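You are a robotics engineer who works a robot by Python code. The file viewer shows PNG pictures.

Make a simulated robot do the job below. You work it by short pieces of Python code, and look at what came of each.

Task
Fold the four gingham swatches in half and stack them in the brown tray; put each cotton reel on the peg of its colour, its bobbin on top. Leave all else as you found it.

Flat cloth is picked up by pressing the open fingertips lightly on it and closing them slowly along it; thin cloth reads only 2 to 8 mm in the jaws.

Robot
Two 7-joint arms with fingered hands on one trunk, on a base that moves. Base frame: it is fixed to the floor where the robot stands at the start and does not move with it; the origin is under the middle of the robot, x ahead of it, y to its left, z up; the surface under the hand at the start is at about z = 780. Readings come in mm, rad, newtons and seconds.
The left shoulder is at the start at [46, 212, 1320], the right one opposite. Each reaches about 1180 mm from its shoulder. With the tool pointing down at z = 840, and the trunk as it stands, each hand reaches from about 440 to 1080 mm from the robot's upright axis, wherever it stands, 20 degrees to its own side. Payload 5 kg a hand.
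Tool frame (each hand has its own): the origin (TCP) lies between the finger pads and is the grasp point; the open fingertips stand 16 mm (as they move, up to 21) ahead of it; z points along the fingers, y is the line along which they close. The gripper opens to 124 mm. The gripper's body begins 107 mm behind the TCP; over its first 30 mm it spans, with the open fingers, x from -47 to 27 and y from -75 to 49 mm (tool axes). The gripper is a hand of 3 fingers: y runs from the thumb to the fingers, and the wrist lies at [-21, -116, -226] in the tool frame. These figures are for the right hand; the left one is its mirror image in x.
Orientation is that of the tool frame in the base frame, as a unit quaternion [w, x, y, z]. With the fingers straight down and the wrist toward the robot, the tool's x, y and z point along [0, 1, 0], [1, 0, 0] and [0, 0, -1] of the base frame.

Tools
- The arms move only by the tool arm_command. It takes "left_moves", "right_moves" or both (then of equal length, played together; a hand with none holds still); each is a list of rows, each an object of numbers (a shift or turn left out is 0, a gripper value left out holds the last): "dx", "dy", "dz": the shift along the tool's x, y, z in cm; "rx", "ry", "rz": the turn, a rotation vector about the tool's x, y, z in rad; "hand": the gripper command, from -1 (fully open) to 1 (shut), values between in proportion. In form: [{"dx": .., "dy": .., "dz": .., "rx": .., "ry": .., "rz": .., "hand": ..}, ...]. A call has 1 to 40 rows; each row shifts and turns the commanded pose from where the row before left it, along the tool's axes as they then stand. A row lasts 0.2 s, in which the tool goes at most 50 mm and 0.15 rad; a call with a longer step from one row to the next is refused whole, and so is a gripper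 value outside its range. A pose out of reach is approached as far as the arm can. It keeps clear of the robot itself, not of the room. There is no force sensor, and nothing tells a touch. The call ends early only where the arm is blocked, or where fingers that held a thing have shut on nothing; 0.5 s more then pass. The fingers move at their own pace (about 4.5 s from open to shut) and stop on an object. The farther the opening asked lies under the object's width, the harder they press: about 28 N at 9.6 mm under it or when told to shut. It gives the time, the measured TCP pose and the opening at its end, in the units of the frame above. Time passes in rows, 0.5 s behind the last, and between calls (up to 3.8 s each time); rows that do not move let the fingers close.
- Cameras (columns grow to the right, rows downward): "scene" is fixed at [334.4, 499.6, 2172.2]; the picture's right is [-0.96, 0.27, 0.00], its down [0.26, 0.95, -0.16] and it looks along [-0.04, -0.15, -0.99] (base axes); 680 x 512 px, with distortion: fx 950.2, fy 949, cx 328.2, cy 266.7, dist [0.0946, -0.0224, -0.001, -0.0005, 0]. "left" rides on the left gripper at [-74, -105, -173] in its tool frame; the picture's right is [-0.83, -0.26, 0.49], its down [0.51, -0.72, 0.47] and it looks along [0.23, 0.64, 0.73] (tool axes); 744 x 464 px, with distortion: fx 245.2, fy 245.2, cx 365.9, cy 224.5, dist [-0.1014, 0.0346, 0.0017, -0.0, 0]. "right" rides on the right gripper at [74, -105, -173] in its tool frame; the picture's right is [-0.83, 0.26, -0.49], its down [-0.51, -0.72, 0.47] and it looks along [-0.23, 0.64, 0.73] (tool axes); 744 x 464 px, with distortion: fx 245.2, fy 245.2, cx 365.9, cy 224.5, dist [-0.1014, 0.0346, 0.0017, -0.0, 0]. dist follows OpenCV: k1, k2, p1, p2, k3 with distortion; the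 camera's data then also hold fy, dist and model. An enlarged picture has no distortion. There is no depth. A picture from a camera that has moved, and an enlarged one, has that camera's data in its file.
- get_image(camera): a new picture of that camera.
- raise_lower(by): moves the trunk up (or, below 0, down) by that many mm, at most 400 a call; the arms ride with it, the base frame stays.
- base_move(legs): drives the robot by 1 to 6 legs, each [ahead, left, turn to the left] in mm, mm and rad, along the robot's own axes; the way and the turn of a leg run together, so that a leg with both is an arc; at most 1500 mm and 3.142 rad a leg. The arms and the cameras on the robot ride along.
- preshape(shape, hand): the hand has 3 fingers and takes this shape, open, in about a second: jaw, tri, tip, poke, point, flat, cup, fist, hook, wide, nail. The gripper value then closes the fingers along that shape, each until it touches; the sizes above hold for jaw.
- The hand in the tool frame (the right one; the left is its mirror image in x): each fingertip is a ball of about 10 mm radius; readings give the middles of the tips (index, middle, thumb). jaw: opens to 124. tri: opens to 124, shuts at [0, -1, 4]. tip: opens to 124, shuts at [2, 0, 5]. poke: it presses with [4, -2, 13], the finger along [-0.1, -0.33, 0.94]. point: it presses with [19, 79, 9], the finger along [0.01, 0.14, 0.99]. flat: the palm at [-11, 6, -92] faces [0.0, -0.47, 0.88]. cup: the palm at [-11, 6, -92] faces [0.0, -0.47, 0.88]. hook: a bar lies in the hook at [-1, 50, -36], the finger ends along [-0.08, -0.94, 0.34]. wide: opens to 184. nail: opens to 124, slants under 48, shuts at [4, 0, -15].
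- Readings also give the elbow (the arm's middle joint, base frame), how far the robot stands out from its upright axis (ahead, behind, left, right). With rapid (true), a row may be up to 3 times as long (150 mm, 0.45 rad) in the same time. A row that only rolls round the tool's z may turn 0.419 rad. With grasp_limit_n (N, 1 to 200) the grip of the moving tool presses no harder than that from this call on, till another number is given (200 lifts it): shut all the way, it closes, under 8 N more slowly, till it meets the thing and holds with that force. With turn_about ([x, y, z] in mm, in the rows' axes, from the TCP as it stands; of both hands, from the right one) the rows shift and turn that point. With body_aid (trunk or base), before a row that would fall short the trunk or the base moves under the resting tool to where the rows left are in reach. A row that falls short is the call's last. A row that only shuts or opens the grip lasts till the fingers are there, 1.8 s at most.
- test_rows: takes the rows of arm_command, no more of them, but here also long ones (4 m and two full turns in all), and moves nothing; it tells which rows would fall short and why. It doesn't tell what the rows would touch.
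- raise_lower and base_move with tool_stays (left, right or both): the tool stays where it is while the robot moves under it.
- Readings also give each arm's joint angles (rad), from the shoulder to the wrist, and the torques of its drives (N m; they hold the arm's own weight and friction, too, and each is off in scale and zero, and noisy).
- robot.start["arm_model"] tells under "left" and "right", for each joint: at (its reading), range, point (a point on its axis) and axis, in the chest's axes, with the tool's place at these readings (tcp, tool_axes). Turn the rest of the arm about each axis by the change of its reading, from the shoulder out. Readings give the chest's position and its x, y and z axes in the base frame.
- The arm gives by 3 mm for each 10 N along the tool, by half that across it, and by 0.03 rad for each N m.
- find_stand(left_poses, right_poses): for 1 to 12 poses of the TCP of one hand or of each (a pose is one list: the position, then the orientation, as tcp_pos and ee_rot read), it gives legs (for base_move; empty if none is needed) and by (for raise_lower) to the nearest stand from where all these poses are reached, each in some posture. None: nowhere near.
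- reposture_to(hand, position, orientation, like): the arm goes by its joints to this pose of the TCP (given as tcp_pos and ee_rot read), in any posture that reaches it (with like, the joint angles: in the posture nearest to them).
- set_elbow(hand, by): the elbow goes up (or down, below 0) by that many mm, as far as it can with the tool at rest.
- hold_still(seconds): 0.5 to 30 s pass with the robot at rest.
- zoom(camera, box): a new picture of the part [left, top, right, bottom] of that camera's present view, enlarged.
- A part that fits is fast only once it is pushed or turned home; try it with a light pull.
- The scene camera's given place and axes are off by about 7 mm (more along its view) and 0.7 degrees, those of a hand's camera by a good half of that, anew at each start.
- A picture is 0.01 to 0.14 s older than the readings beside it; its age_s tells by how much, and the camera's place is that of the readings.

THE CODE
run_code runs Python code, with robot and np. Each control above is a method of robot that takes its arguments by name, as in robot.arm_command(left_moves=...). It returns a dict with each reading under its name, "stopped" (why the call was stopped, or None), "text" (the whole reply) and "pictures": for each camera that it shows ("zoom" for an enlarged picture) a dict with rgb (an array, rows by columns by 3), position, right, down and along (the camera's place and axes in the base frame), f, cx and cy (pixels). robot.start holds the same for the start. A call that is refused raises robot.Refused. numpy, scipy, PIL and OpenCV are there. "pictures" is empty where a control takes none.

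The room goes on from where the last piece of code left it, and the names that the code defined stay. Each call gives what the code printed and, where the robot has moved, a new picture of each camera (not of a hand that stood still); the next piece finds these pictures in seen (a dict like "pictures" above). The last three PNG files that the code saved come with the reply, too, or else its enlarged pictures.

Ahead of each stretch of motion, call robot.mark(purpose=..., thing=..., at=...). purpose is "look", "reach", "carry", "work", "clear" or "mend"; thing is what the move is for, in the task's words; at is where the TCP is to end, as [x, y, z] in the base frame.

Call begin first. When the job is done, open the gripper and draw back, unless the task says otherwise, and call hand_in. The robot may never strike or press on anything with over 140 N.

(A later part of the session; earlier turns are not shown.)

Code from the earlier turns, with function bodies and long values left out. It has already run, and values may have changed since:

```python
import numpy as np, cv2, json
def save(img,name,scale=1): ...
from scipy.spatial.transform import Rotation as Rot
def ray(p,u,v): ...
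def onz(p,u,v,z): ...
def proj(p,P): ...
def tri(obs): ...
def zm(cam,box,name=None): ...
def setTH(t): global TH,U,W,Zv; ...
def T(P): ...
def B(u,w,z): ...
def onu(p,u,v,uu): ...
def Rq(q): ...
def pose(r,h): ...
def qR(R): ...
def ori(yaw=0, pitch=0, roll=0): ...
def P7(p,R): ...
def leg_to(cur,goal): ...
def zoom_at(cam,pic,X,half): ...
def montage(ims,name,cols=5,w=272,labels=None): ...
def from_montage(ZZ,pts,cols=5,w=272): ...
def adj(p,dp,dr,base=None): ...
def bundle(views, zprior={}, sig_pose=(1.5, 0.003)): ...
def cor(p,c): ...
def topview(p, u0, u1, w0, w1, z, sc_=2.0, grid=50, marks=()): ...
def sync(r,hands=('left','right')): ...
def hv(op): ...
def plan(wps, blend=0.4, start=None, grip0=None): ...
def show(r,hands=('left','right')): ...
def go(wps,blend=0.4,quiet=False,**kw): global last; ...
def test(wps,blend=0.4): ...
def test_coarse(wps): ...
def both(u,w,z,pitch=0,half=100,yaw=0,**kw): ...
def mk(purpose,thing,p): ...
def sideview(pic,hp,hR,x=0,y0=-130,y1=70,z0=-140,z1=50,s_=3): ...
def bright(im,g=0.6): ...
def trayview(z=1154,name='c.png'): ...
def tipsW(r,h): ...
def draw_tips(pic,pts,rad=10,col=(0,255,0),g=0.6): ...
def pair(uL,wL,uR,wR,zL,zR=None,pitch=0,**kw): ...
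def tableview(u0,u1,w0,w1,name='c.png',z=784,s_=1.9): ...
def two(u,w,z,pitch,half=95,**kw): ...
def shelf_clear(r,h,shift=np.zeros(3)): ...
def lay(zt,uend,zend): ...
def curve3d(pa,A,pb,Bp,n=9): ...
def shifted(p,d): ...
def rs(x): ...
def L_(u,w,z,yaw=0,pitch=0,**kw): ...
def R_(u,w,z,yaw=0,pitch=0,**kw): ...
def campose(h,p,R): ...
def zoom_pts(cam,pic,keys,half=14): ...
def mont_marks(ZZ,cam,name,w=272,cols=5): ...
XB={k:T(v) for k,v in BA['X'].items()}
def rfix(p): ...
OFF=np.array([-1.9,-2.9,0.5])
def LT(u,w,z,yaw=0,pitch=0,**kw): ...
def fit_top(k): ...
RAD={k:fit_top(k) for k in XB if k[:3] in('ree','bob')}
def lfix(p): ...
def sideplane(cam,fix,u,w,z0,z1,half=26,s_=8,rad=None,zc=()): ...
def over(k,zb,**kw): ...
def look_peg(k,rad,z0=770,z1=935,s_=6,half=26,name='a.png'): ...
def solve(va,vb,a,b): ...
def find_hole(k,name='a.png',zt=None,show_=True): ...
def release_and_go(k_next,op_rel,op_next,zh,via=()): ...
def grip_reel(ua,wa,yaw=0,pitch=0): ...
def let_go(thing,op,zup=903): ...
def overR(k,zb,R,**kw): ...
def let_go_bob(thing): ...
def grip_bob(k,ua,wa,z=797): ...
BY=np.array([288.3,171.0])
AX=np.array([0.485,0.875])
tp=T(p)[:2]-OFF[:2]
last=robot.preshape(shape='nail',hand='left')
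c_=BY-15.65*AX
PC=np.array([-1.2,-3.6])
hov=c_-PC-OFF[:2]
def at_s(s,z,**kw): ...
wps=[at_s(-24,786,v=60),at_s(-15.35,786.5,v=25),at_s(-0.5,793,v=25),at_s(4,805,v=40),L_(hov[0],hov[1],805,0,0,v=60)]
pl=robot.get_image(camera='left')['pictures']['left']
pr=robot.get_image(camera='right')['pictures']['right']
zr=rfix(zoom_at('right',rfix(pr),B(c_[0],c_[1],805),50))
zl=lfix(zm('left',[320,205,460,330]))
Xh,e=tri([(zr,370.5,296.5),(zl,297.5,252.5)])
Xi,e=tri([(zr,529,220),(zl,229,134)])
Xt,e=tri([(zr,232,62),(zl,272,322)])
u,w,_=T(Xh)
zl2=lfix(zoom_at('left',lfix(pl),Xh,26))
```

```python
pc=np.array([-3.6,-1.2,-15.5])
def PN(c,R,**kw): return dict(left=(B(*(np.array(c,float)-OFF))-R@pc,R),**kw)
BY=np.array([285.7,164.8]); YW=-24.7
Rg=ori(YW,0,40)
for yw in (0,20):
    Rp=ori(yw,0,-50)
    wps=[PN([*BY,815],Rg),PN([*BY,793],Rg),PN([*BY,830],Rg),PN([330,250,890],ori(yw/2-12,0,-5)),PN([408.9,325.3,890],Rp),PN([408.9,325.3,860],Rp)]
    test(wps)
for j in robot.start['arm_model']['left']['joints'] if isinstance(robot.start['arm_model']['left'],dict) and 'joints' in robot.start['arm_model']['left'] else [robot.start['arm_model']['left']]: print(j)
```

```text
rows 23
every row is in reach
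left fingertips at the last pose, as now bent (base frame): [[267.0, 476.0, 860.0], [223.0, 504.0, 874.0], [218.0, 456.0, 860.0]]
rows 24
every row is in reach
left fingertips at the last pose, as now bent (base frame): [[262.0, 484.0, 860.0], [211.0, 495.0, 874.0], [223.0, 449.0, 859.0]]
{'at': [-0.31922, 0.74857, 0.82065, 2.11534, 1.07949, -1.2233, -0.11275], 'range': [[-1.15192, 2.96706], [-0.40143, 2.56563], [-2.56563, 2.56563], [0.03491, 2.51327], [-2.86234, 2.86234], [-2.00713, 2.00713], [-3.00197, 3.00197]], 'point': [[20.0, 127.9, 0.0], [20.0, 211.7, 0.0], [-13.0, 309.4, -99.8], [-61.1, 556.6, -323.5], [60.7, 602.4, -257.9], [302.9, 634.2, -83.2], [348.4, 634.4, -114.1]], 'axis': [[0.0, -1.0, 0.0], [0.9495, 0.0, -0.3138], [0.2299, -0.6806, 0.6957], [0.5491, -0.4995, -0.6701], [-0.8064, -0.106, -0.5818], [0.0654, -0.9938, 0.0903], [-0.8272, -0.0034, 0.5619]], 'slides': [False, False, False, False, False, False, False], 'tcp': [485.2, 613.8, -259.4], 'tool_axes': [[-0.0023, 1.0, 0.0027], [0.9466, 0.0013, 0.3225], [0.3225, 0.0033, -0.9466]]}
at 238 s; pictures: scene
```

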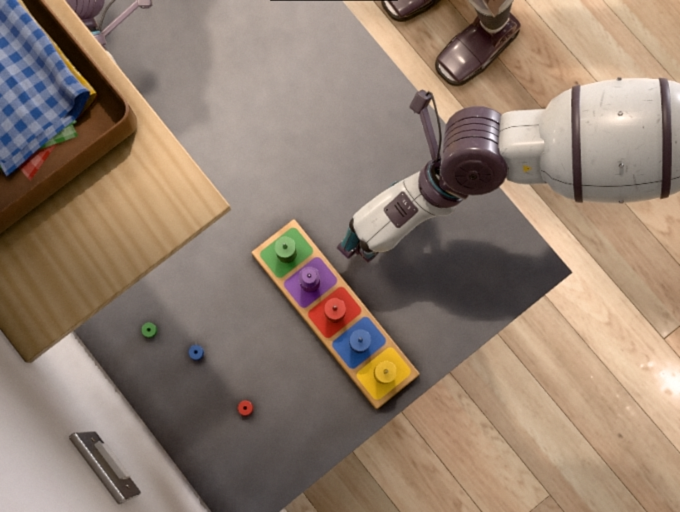

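```python
mk('mend','yellow bobbin',PN([*BY,793],Rg)['left'][0])
go([PN([*BY,815],Rg)],blend=0.3)
def two(X,hl=45,hr=45):
    pl=robot.get_image(camera='left')['pictures']['left']; pr=robot.get_image(camera='right')['pictures']['right']
    return lfix(zoom_at('left',lfix(pl),X,hl)), rfix(zoom_at('right',rfix(pr),X,hr))
def circ(im,p,X,r,col=(0,255,255)):
    d=X-p['position']; d/=np.linalg.norm(d); e1=np.cross(d,Zv); e1/=np.linalg.norm(e1); e2=np.cross(d,e1)
    a=np.linspace(0,2*np.pi,60); q=proj(p,X+r*(np.cos(a)[:,None]*e1+np.sin(a)[:,None]*e2))
    for x,y in q: cv2.circle(im,(int(round(x)),int(round(y))),1,col,-1)
def ring(im,p,X,n,r,col=(255,0,255)):
    n=n/np.linalg.norm(n); e1=np.cross(n,[0.3,0.5,0.1]); e1/=np.linalg.norm(e1); e2=np.cross(n,e1)
    a=np.linspace(0,2*np.pi,int(r*6)); q=proj(p,X+r*(np.cos(a)[:,None]*e1+np.sin(a)[:,None]*e2))
    for x,y in q: cv2.circle(im,(int(round(x)),int(round(y))),1,col,-1)
def bobd(im,p,X,n):
    for s in(-1,1): ring(im,p,X+s*5.35*n,n,10.3); ring(im,p,X+s*5.35*n,n,3.05)
zl,zr=two(B(*BY,805),50,40)
ax=B(0.418,0.908,0); tw=tipsW(last,'left')+B(*OFF)
for p,nm in((zl,'a.png'),(zr,'b.png')):
    im=np.ascontiguousarray(bright(p['rgb'],0.7)); bobd(im,p,B(*BY,792.3),ax)
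    for k in(0,2): circ(im,p,tw[k],10)
    save(im,nm)
```

```text
rows 8
t 240.2 stopped None
left tcp [293.8 178.5 805.9] err [-0.2 -0.3  1. ] rot [ 0.1 -0.2  0.2] open 31.4 tips [[-3.9, 25.0, -15.0], [12.4, -4.1, -56.5], [-3.3, -27.4, -16.0]] 
    elbow [-158.8  411.7 1129.9] q [0.73, 1.169, -1.004, 2.073, -0.01, -1.075, 0.588] tq [18.75, 24.85, 13.97, 10.26, -1.04, 0.19, 0.21]
at 240 s; pictures: scene, left, a.png, b.png
```

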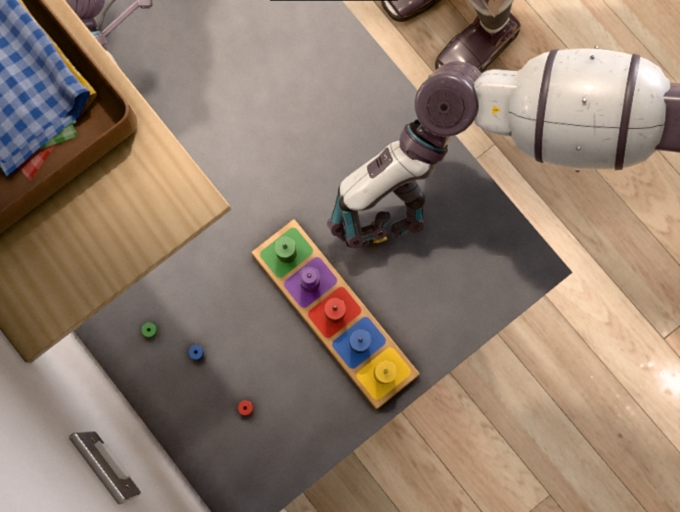

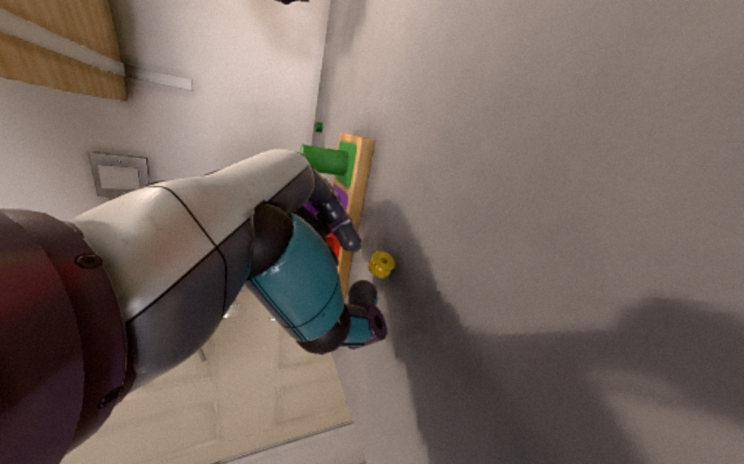

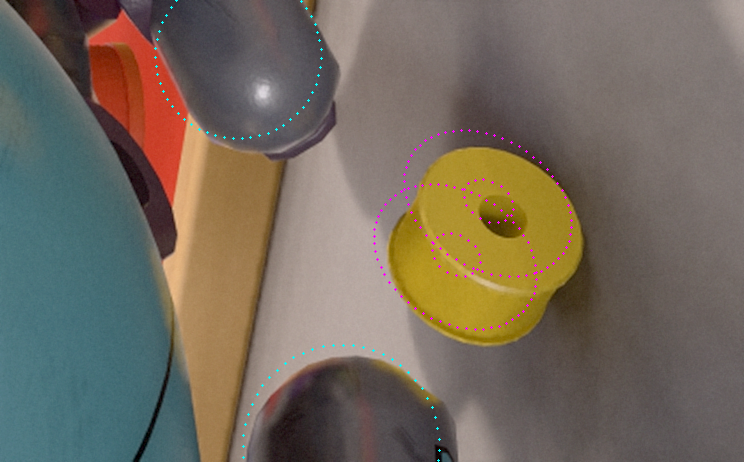

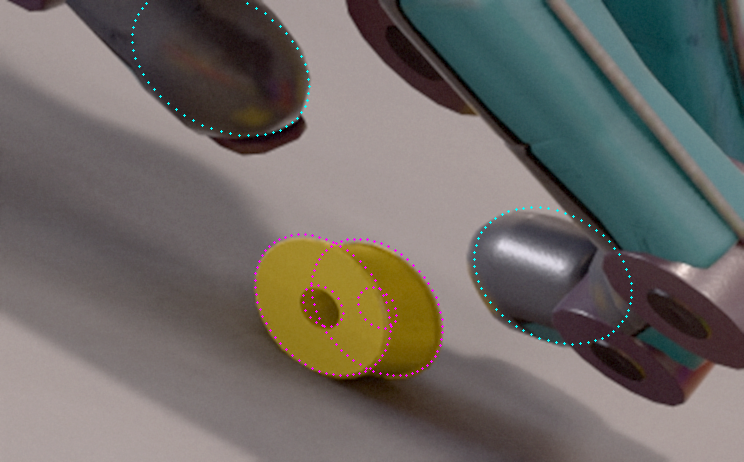

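```python
go([PN([*BY,792.8],Rg,v=40)],blend=0.15)
go([dict(gl=1.0,t=0.2)],blend=0.02,grasp_limit_n=6)
zl,zr=two(B(*BY,795),45,36)
save(bright(zl['rgb'],0.7),'a.png'); save(bright(zr['rgb'],0.7),'b.png')
```

```text
rows 4
t 241.3 stopped None
left tcp [293.7 178.1 784.1] err [-0.3 -0.7  1.4] rot [ 0.1 -0.1  0.3] open 31.4 tips [[-3.9, 25.0, -15.0], [12.4, -4.1, -56.5], [-3.3, -27.4, -16.0]] 
    elbow [-155.7  407.  1121.9] q [0.731, 1.15, -1.037, 2.035, -0.047, -1.056, 0.618] tq [18.23, 23.93, 12.82, 9.29, -0.89, 0.34, 0.25]
rows 1
t 243.1 stopped None
left tcp [293.8 178.2 784.5] err [-0.2 -0.6  1.8] rot [-0.  -0.3  0.3] open 15.6 tips [[-6.3, 15.8, -15.1], [12.1, -5.6, -65.2], [-2.7, -19.0, -16.5]] 
    elbow [-155.7  407.  1121.9] q [0.731, 1.15, -1.037, 2.035, -0.047, -1.054, 0.618] tq [15.9, 22.87, 10.88, 9.81, -0.18, 0.38, 0.31]
at 243 s; pictures: scene, left, a.png, b.png
```

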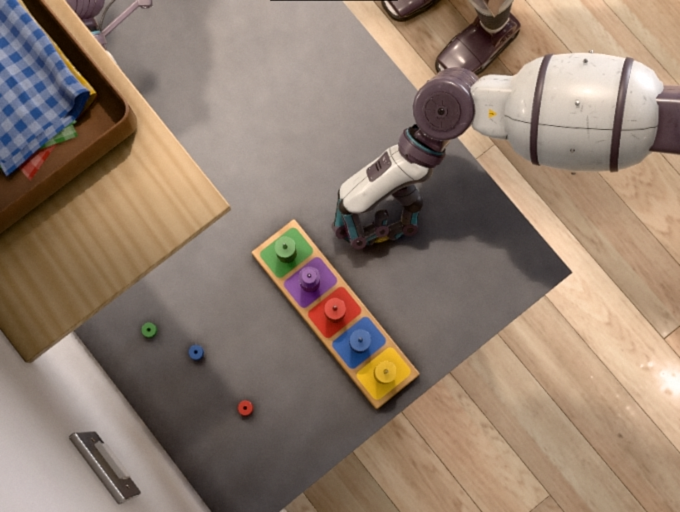

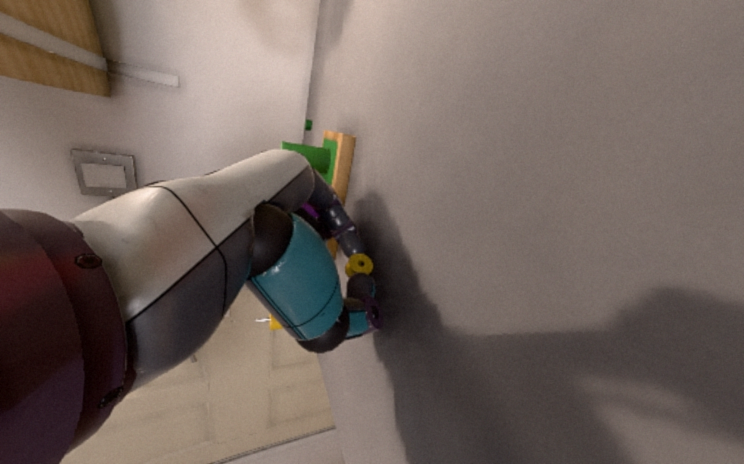

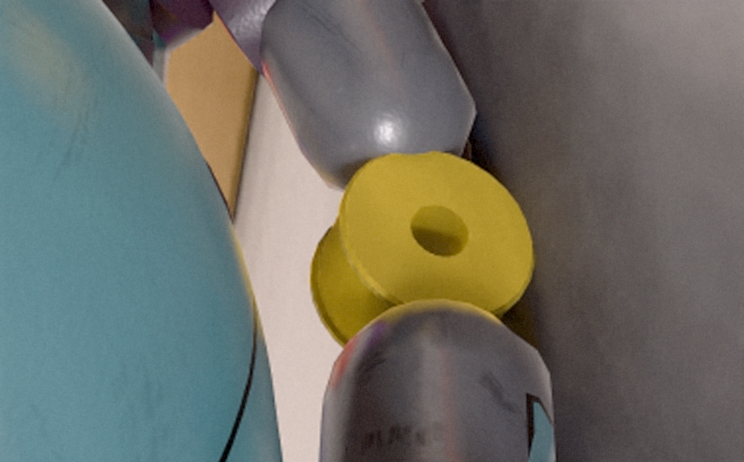

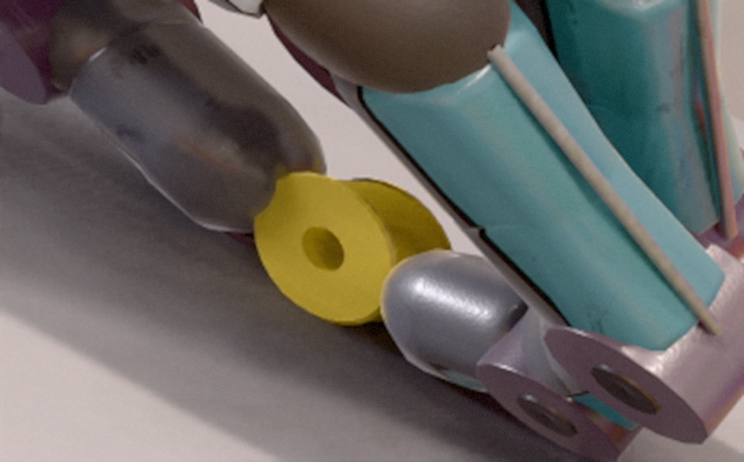

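```python
mk('mend','yellow bobbin',PN([*BY,818],Rg)['left'][0])
go([PN([*BY,818],Rg,v=40)],blend=0.15)
zl,zr=two(B(*BY,816),36,30)
save(bright(zl['rgb'],0.7),'a.png'); save(bright(zr['rgb'],0.7),'b.png')
```

```text
rows 4
t 244.3 stopped None
left tcp [294.1 179.  808.1] err [0.1 0.2 0.2] rot [ 0.1 -0.1  0.3] open 14.2 tips [[-5.0, 16.0, -14.1], [12.7, -3.8, -64.6], [-3.6, -21.1, -16.8]] 
    elbow [-156.6  411.8 1133. ] q [0.745, 1.175, -1.019, 2.075, -0.005, -1.077, 0.595] tq [19.09, 24.3, 13.59, 11.14, -0.95, 0.14, 0.1]
at 244 s; pictures: scene, left, a.png, b.png
```

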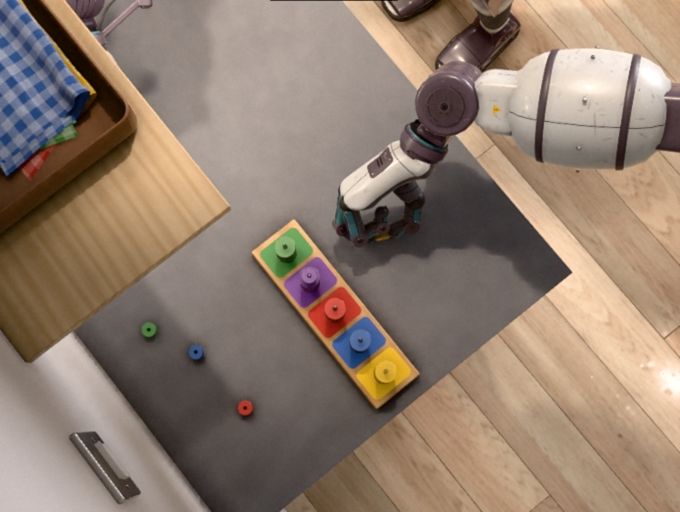

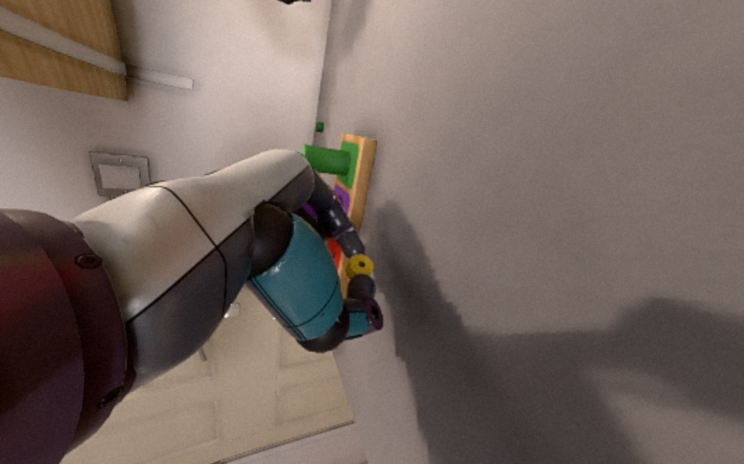

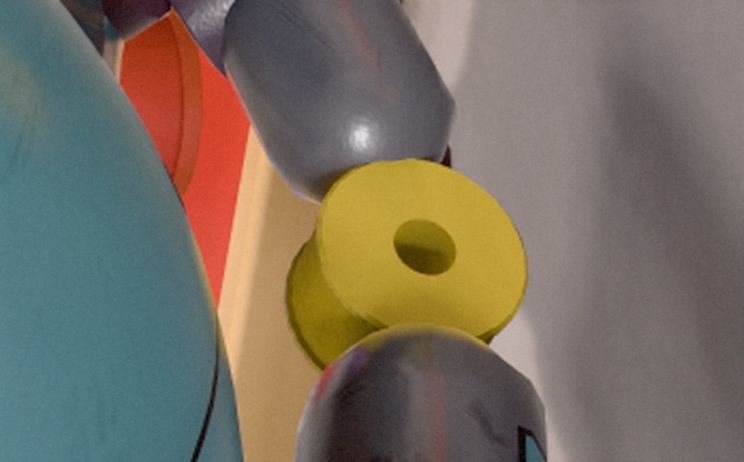

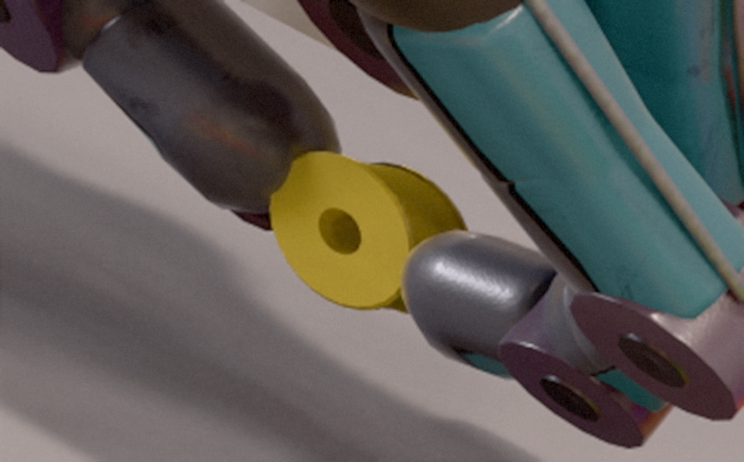

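```python
from scipy.optimize import least_squares
def rays_(p,pts):
    return [ray(p,u,v) for u,v in pts]
def fitbob(obs,X0,n0,shift_for=None,prior=3.0):
    # obs: list of (pic, side(+1 along n/-1), radius, points)
    n0=n0/np.linalg.norm(n0); e1=np.cross(n0,[0.3,0.5,0.1]); e1/=np.linalg.norm(e1); e2=np.cross(n0,e1)
    a=np.linspace(0,2*np.pi,1440)
    def un(x):
        n=n0+x[3]*e1+x[4]*e2; return X0+x[:3],n/np.linalg.norm(n)
    def res(x):
        X,n=un(x); f1=np.cross(n,e2); f1/=np.linalg.norm(f1); f2=np.cross(n,f1); out=[]
        for p,s,r,pts in obs:
            c=X+s*n+(x[5:8] if p is shift_for else 0)
            if r==0: out+=list((proj(p,c)[0]-pts[0])*2); continue
            q=proj(p,c+r*(np.cos(a)[:,None]*f1+np.sin(a)[:,None]*f2))
            for pt in pts:
                i=np.argmin(((q-pt)**2).sum(1)); t=q[(i+1)%1439]-q[i-1 if i else 1438]; t/=np.linalg.norm(t); d=np.array(pt)-q[i]; out.append(t[0]*d[1]-t[1]*d[0])
        return np.array(out+list(x[5:8]/prior))
    s=least_squares(res,np.zeros(8),diff_step=None,x_scale=[1,1,1,.05,.05,1,1,1]); X,n=un(s.x)
    print('rms',np.sqrt(np.mean(s.fun**2)).round(2),'shift',T(s.x[5:8]).round(1)); return X,n,s.x[5:8]
obs=[(zl,5.35,10.3,[(527,265),(505,316),(415,158),(470,181),(510,222),(340,183),(317,240),(337,295)]),(zl,5.35,0,[np.array([424,246.])]),
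     (zl,-4.9,10.3,[(286,290),(296,255),(299,340),(320,370)]),
     (zr,5.35,10.3,[(271,210),(284,255),(315,293),(362,308),(409,245),(395,203),(360,168),(322,152)]),(zr,5.35,0,[np.array([340,230.])]),
     (zr,-4.9,10.3,[(385,163),(430,185),(465,228)])]
X,n,sh=fitbob(obs,B(*BY,816),-ax,shift_for=zl)
print(T(X),T(n).round(3), np.degrees(np.arctan2(-T(n)[0],-T(n)[1])), np.degrees(np.arcsin(n[2])))
for p,nm,s in((zl,'a.png',sh),(zr,'b.png',0)):
    im=np.ascontiguousarray(bright(p['rgb'],0.7)); bobd(im,p,X+s,n); save(im,nm)
pm,Rm=pose(last,'left'); n_t=Rm.T@n; c_t=Rm.T@(X-B(*OFF)-pm); print(n_t,c_t)
np.set_printoptions(precision=2,suppress=True); print(n_t)
```

```text
rms 2.05 shift [ 3.5 -2.1 -1.1]
[283.6 172.4 812.8] [-0.5 -0.9 -0. ] 27.064831544505406 -0.16725469770356893
[-0.8 -0.  -0.6] [-2.6 -6.3 -7.7]
[-0.77 -0.05 -0.64]
at 244 s; pictures: a.png, b.png
```

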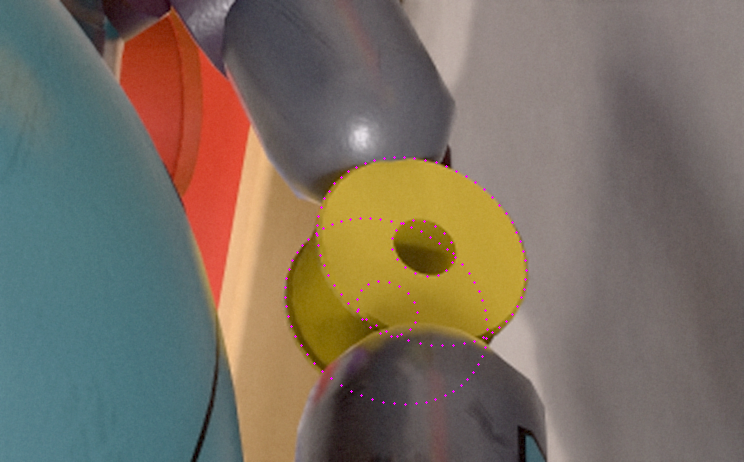

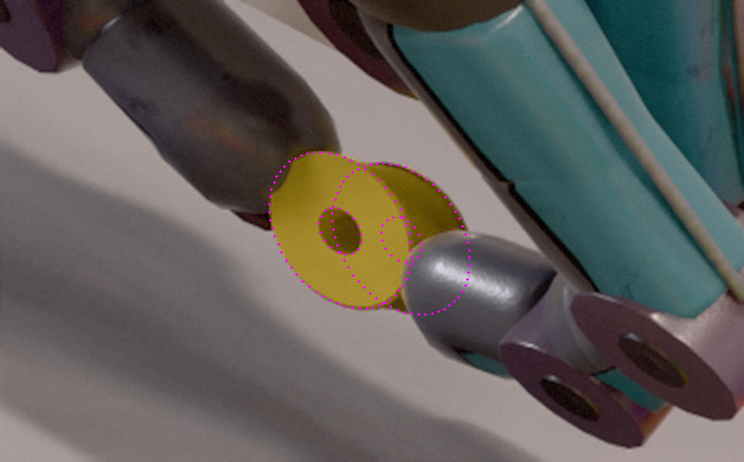

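```python
pc=np.array([-4.2,-2.3,-15.5])
def upright(R0,nt):
    v=R0@nt; a=np.cross(v,Zv); return Rot.from_rotvec(a/np.linalg.norm(a)*np.arcsin(np.linalg.norm(a))).as_matrix()@R0
Rp=upright(ori(0,0,-50),n_t); print(Rp@n_t)
from scipy.spatial.transform import Slerp
sl=Slerp([0,1],Rot.from_matrix([Rg,Rp])); Ri=lambda a: sl(a).as_matrix()
py=np.array(XB['peg_y'][:2])
wps=[PN([292,200,862],Ri(0.3),v=100,w=0.55),PN([335,290,903],Ri(0.72),v=100,w=0.55),PN([395,325,903],Ri(1),v=100,w=0.55),PN([*py,896],Rp,v=60),PN([*py,882],Rp,v=45)]
test(wps)
mk('mend','yellow bobbin',wps[-1]['left'][0])
go(wps,blend=0.4)
va,vb=look_peg('peg_y',10.3,z0=835,z1=905,s_=12,half=22)
zl,zr=two(B(*py,875),40,22)
save(bright(zl['rgb'],0.7),'b.png'); save(bright(zr['rgb'],0.7),'c.png')
```

```text
[-0.  0.  1.]
rows 20
every row is in reach
left fingertips at the last pose, as now bent (base frame): [[260.0, 472.0, 880.0], [222.0, 510.0, 900.0], [225.0, 459.0, 882.0]]
rows 20
t 248.7 stopped None
left tcp [412.04 318.91 868.5 ] err [-0.42 -0.08  0.27] rot [ 0.14 -0.16  0.09] open 14.2 tips [[-5.0, 16.0, -14.1], [12.7, -3.8, -64.6], [-3.6, -21.1, -16.8]] 
    elbow [-107.1   397.36 1134.9 ] q [0.909, 1.1, -0.75, 1.049, 2.342, -0.934, -0.367] tq [25.9, 32.53, 14.16, 6.4, 1.49, 0.26, 0.11]
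e [-0.63, -0.78] [1.0, -0.09]
at 249 s; pictures: scene, left, a.png, b.png, c.png
```

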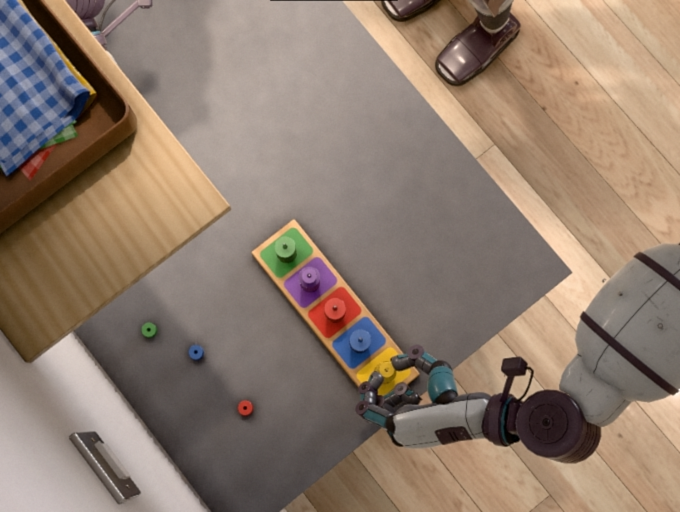

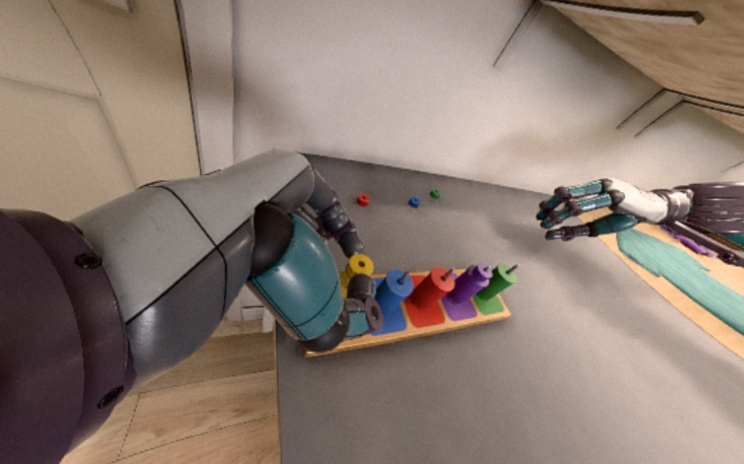

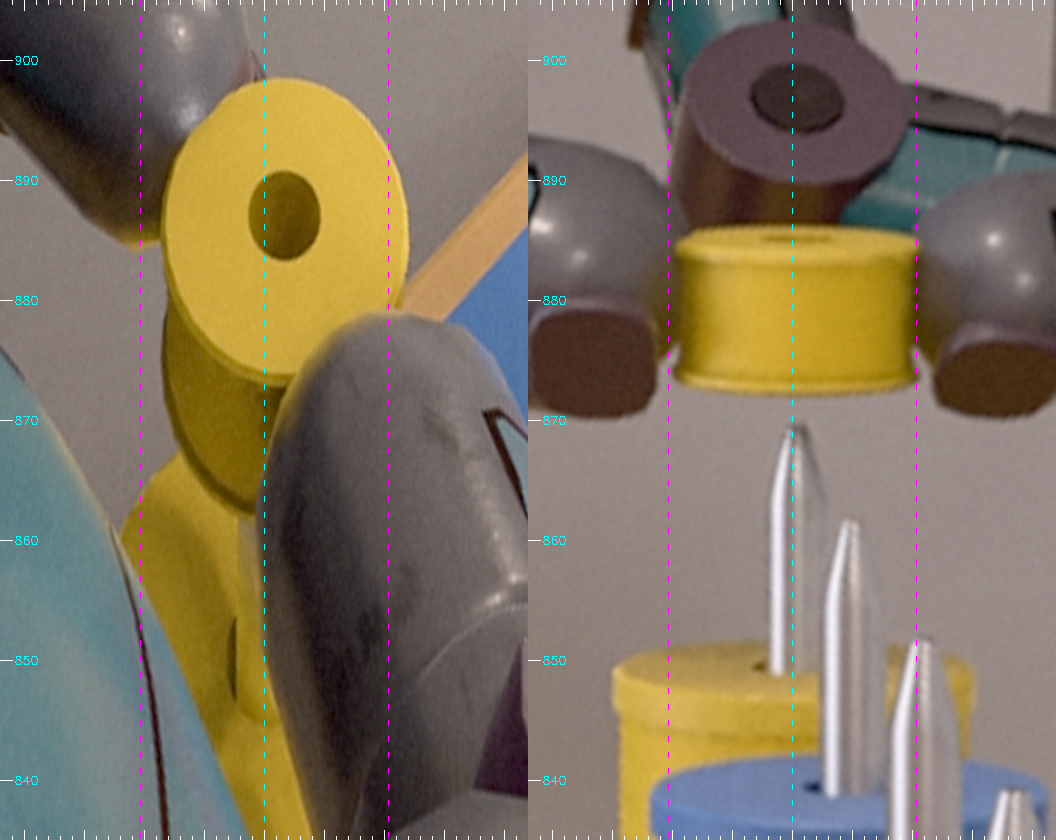

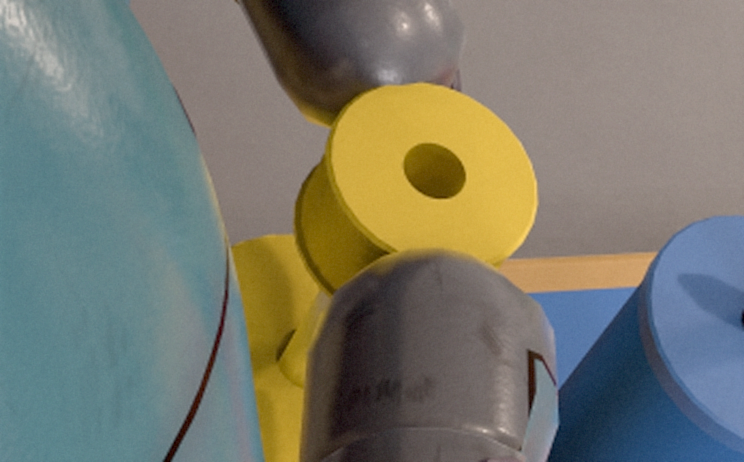

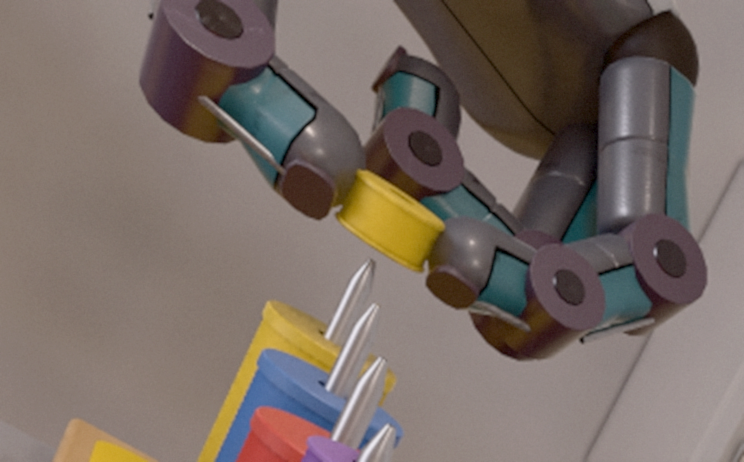

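```python
ps=cor(robot.get_image(camera='scene')['pictures']['scene'],'scene')
zs=cor(zoom_at('scene',ps,B(*py,870),22),'scene')
a=topview(zs,py[0]-22,py[0]+22,py[1]-22,py[1]+22,884.5,12,grid=0); b=topview(zs,py[0]-22,py[0]+22,py[1]-22,py[1]+22,849,12,grid=0)
a=np.ascontiguousarray(bright(a,0.8)); b=np.ascontiguousarray(bright(b,0.8))
cv2.circle(a,(264,264),int(10.3*12),(255,0,255),1); cv2.circle(a,(264,264),int(3.05*12),(255,0,255),1); cv2.circle(b,(264,264),int(RAD.get('reel_y',15)*12),(255,0,255),1)
save(np.hstack([a,b]),'a.png'); print(RAD)
print(solve(va,vb,1.2,0))
```

```text
{'bob_b': np.float64(10.3), 'bob_g': np.float64(10.35), 'bob_p': np.float64(10.35), 'bob_r': np.float64(10.3), 'bob_y': np.float64(10.25), 'reel_b': np.float64(15.05), 'reel_g': np.float64(14.95), 'reel_p': np.float64(14.875), 'reel_r': np.float64(15.05), 'reel_y': np.float64(15.0)}
[-0.12 -1.44]
at 249 s; pictures: a.png
```

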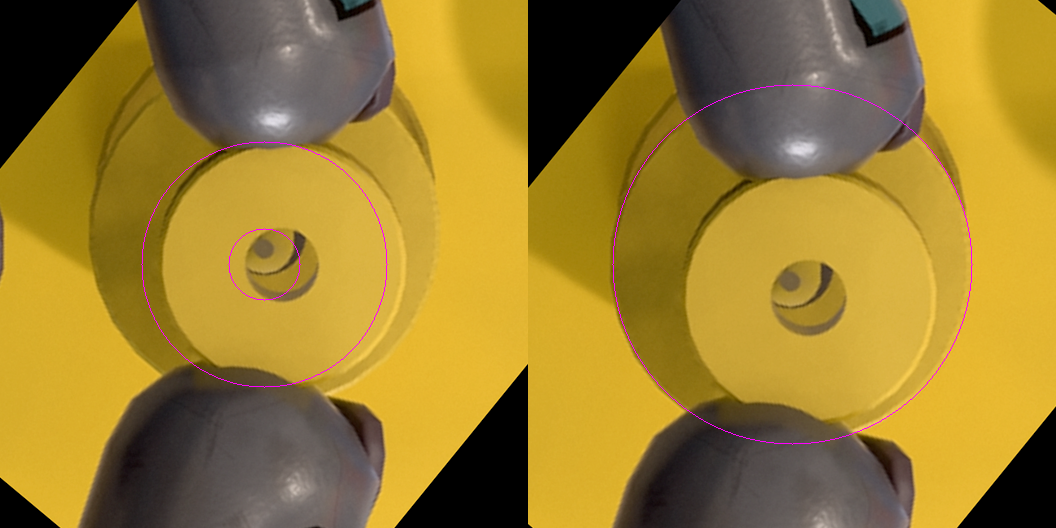

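```python
q=py+np.array([0.1,1.5])
mk('mend','yellow bobbin',PN([*q,861.5],Rp)['left'][0])
go([PN([*q,880],Rp,v=15),PN([*q,861.5],Rp,v=25)],blend=0.15)
va,vb=look_peg('peg_y',10.3,z0=835,z1=885,s_=12,half=22)
```

```text
rows 6
t 250.2 stopped None
left tcp [412.17 319.95 848.3 ] err [-0.39 -0.54  0.57] rot [ 0.11 -0.12 -0.03] open 14.2 tips [[-5.0, 16.0, -14.1], [12.7, -3.8, -64.6], [-3.6, -21.1, -16.8]] 
    elbow [-100.59  390.32 1127.  ] q [0.915, 1.072, -0.771, 1.0, 2.36, -0.937, -0.412] tq [25.99, 33.0, 14.04, 6.03, 1.52, 0.26, 0.03]
e [-0.63, -0.77] [1.0, -0.09]
at 250 s; pictures: scene, left, a.png
```

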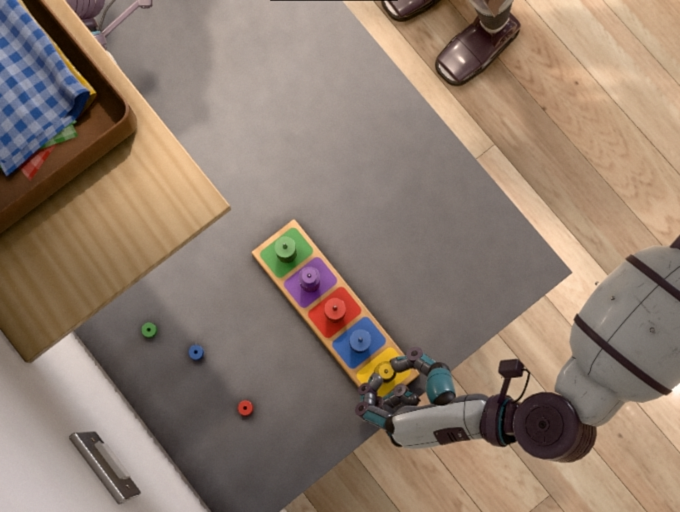

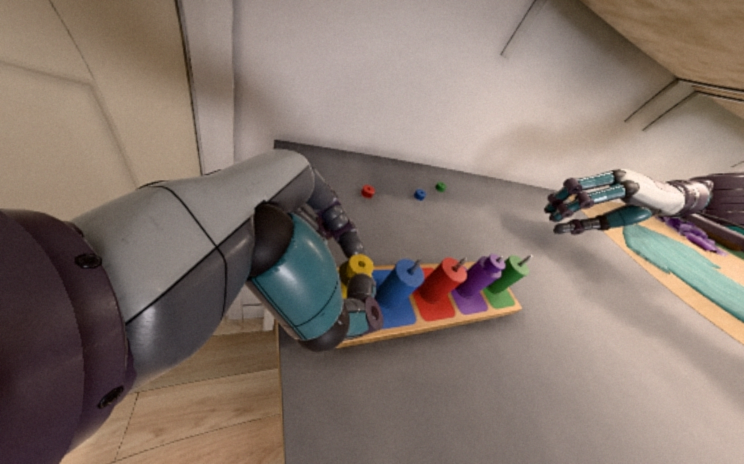

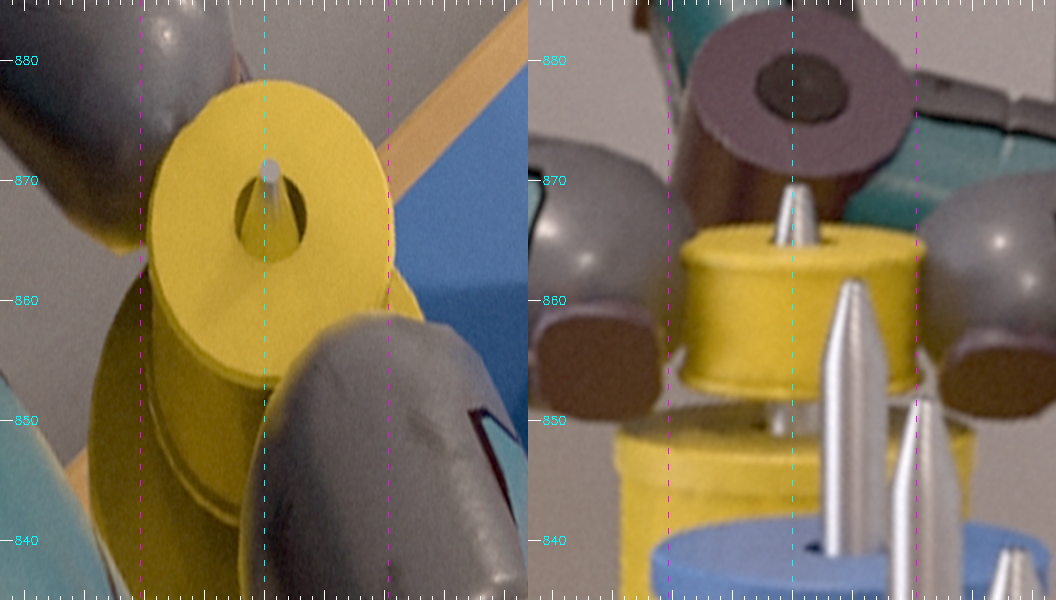

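```python
mk('clear','yellow bobbin',PN([*q,900],Rp)['left'][0])
go([PN([*q,861.5],Rp,t=0.7,gl=hv(31)),PN([*q,875],Rp,v=60),PN([*q,900],Rp,v=110)],blend=0.2)
pc=np.array([-3.8,-1.2,-15.5]); R0=ori(0,0,0)
sl=Slerp([0,1],Rot.from_matrix([Rp,R0]))
br=np.array(XB['bob_r'][:2])
wps=[PN([490,305,903],Ri(0.5),v=150),PN([580,246,845],R0,v=150),PN([*br,815],R0,v=70)]
mk('reach','red bobbin',PN([*br,794],R0)['left'][0])
go(wps,blend=0.4)
def hover_view(k,hl=50,hr=26):
    u,w,_=XB[k]; zl,zr=two(B(u,w,803),hl,hr); tw=tipsW(last,'left')+B(*OFF)
    for p,nm in((zl,'a.png'),(zr,'b.png')):
        im=np.ascontiguousarray(bright(p['rgb'],0.7)); bobd(im,p,B(u,w,787.35),Zv)
        for j in(0,2): circ(im,p,tw[j],10)
        save(im,nm)
    return zl,zr
zl,zr=hover_view('bob_r')
ua,wa=find_hole('bob_r','c.png')
```

```text
rows 7
t 252.9 stopped None
left tcp [412.49 319.7  886.4 ] err [-0.06 -0.79  0.17] rot [ 0.27 -0.08  0.12] open 31.7 tips [[-3.9, 26.0, -15.5], [12.9, -3.4, -57.8], [-3.0, -26.3, -16.0]] 
    elbow [-110.37  402.31 1146.  ] q [0.922, 1.122, -0.761, 1.077, 2.342, -0.93, -0.34] tq [25.73, 33.01, 14.74, 5.95, 1.45, 0.24, -0.05]
rows 12
t 255.8 stopped None
left tcp [596.02 244.38 799.1 ] err [-0.36 -0.38  0.1 ] rot [-0.1  -0.06  0.09] open 31.7 tips [[-3.9, 26.0, -15.5], [12.9, -3.4, -57.8], [-3.0, -26.3, -16.0]] 
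    elbow [  55.62  295.83 1145.2 ] q [1.358, 0.787, -1.23, 0.96, 1.15, -0.681, 0.237] tq [39.79, 12.34, 13.74, 6.15, 0.02, 1.64, 0.22]
bob_r seen at 593.1 238.9 off -0.2 0.8
at 256 s; pictures: scene, left, a.png, b.png, c.png
```

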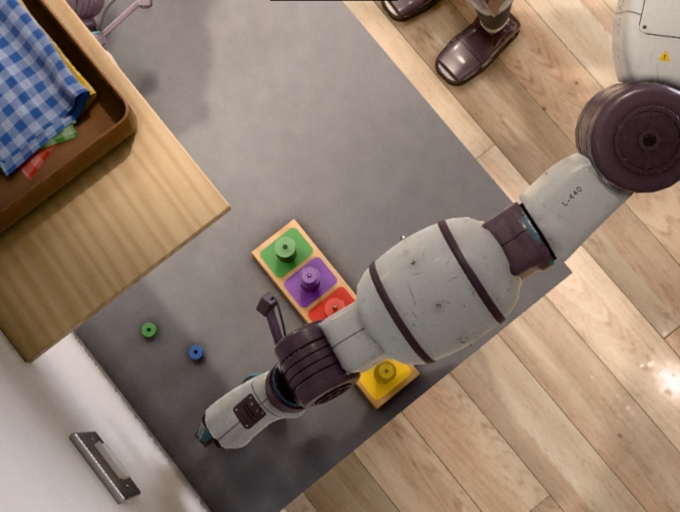

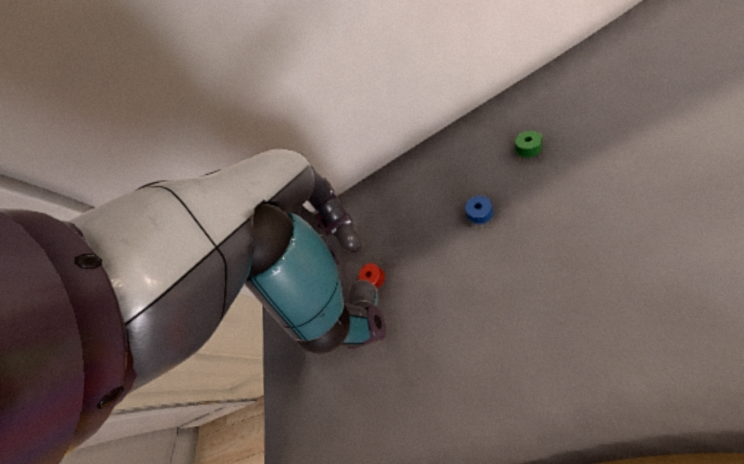

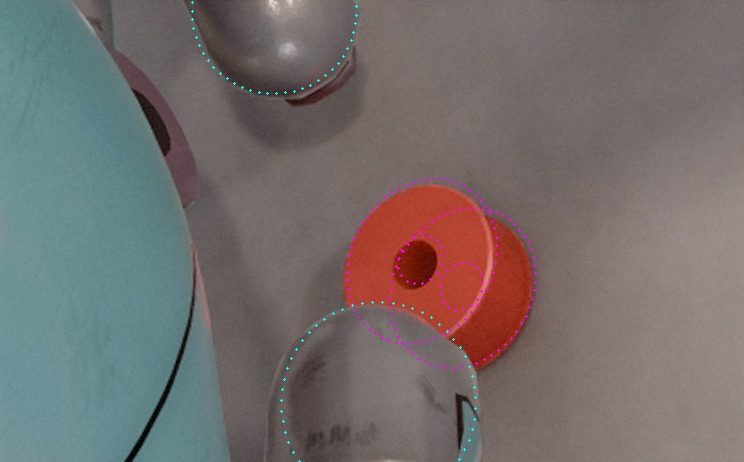

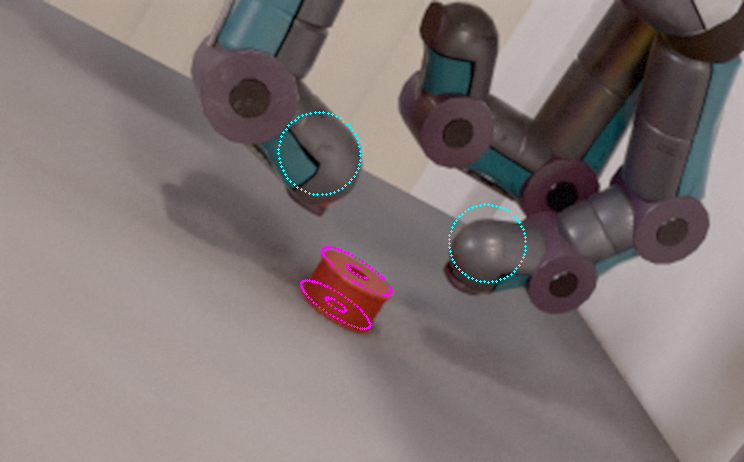

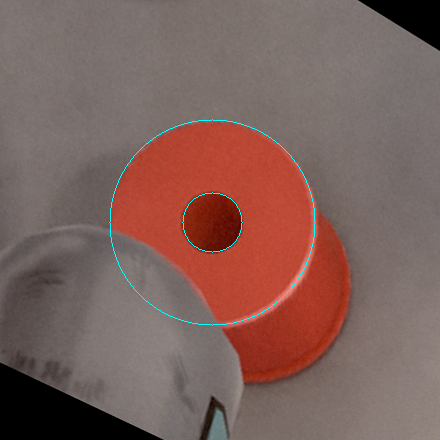

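```python
Xi,e1=tri([(zl,275,17),(zr,485,256)]); Xt,e2=tri([(zl,373,405),(zr,320,165)]); Xb,e3=tri([(zl,415,264),(zr,357,273)])
print(T(Xi),T(Xt),T(Xb),e1,e2,e3); print('bobbin top - pinch',T(Xb-(Xi+Xt)/2))
print(T(tipsW(last,'left')+B(*OFF)))
s=sideplane('right',rfix,593,238,775,850,half=70,s_=7)
save(s['im'],'a.png')
ps=cor(robot.get_image(camera='scene')['pictures']['scene'],'scene')
save(zoom_at('scene',ps,B(*py,860),25)['rgb'],'b.png')
```

```text
[622.51 239.46 811.27] [569.88 240.49 812.36] [593.89 239.23 791.69] [0.1, 0.1] [0.5, 0.5] [0.3, 0.3]
bobbin top - pinch [ -2.3   -0.75 -20.13]
[[620.11 237.65 815.13]
 [590.63 254.48 857.37]
 [567.8  238.47 815.58]]
at 256 s; pictures: a.png, b.png
```

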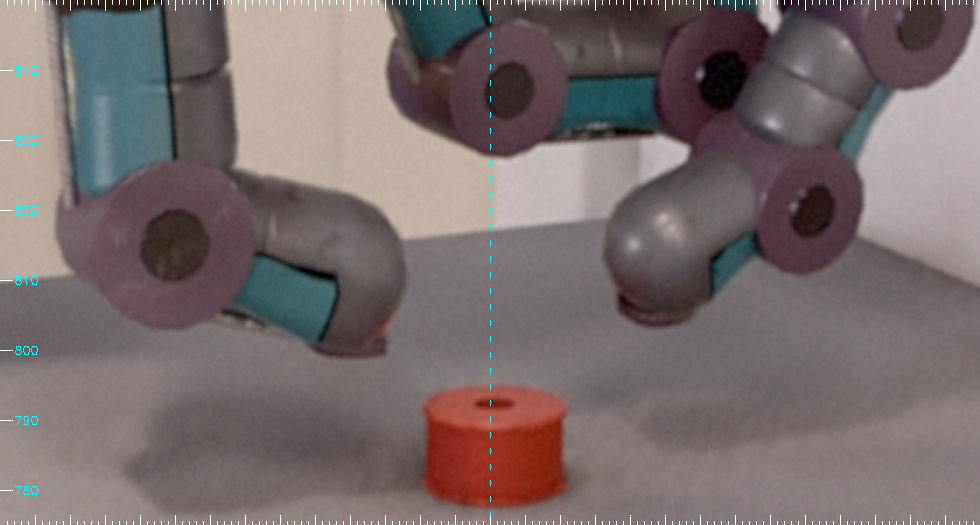

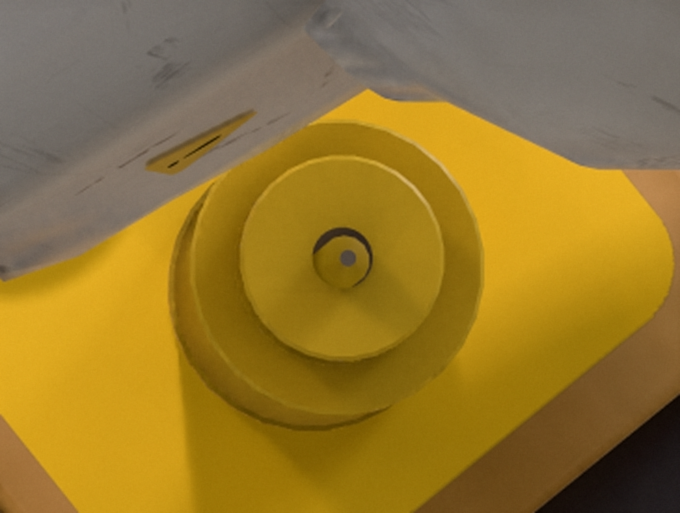

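```python
g_=br+np.array([-1.8,-0.6])
go([PN([*g_,794.3],R0,v=40)],blend=0.15)
go([dict(gl=1.0,t=0.2)],blend=0.02,grasp_limit_n=5)
s=sideplane('right',rfix,593,238,775,820,half=40,s_=10); save(s['im'],'a.png')
save(bright(zm('left',[330,230,400,310])['rgb'],0.75),'b.png')
```

```text
rows 4
t 257.0 stopped None
left tcp [594.15 244.12 778.6 ] err [-0.43 -0.04  0.3 ] rot [0.03 0.16 0.09] open 31.7 tips [[-3.9, 26.0, -15.5], [12.9, -3.4, -57.8], [-3.0, -26.3, -16.0]] 
    elbow [  58.48  290.19 1140.  ] q [1.353, 0.77, -1.258, 0.927, 1.166, -0.649, 0.227] tq [38.63, 12.81, 12.64, 4.96, 0.29, 1.31, 0.2]
rows 1
t 258.6 stopped None
left tcp [594.2  243.99 778.8 ] err [-0.38 -0.18  0.5 ] rot [0.03 0.16 0.09] open 13.5 tips [[-5.4, 15.0, -13.6], [13.2, -5.5, -63.0], [-3.4, -21.8, -16.6]] 
    elbow [  58.48  290.19 1140.  ] q [1.353, 0.77, -1.258, 0.927, 1.164, -0.649, 0.229] tq [38.92, 12.8, 12.96, 5.36, 0.23, 1.31, 0.19]
at 259 s; pictures: scene, left, a.png, b.png
```

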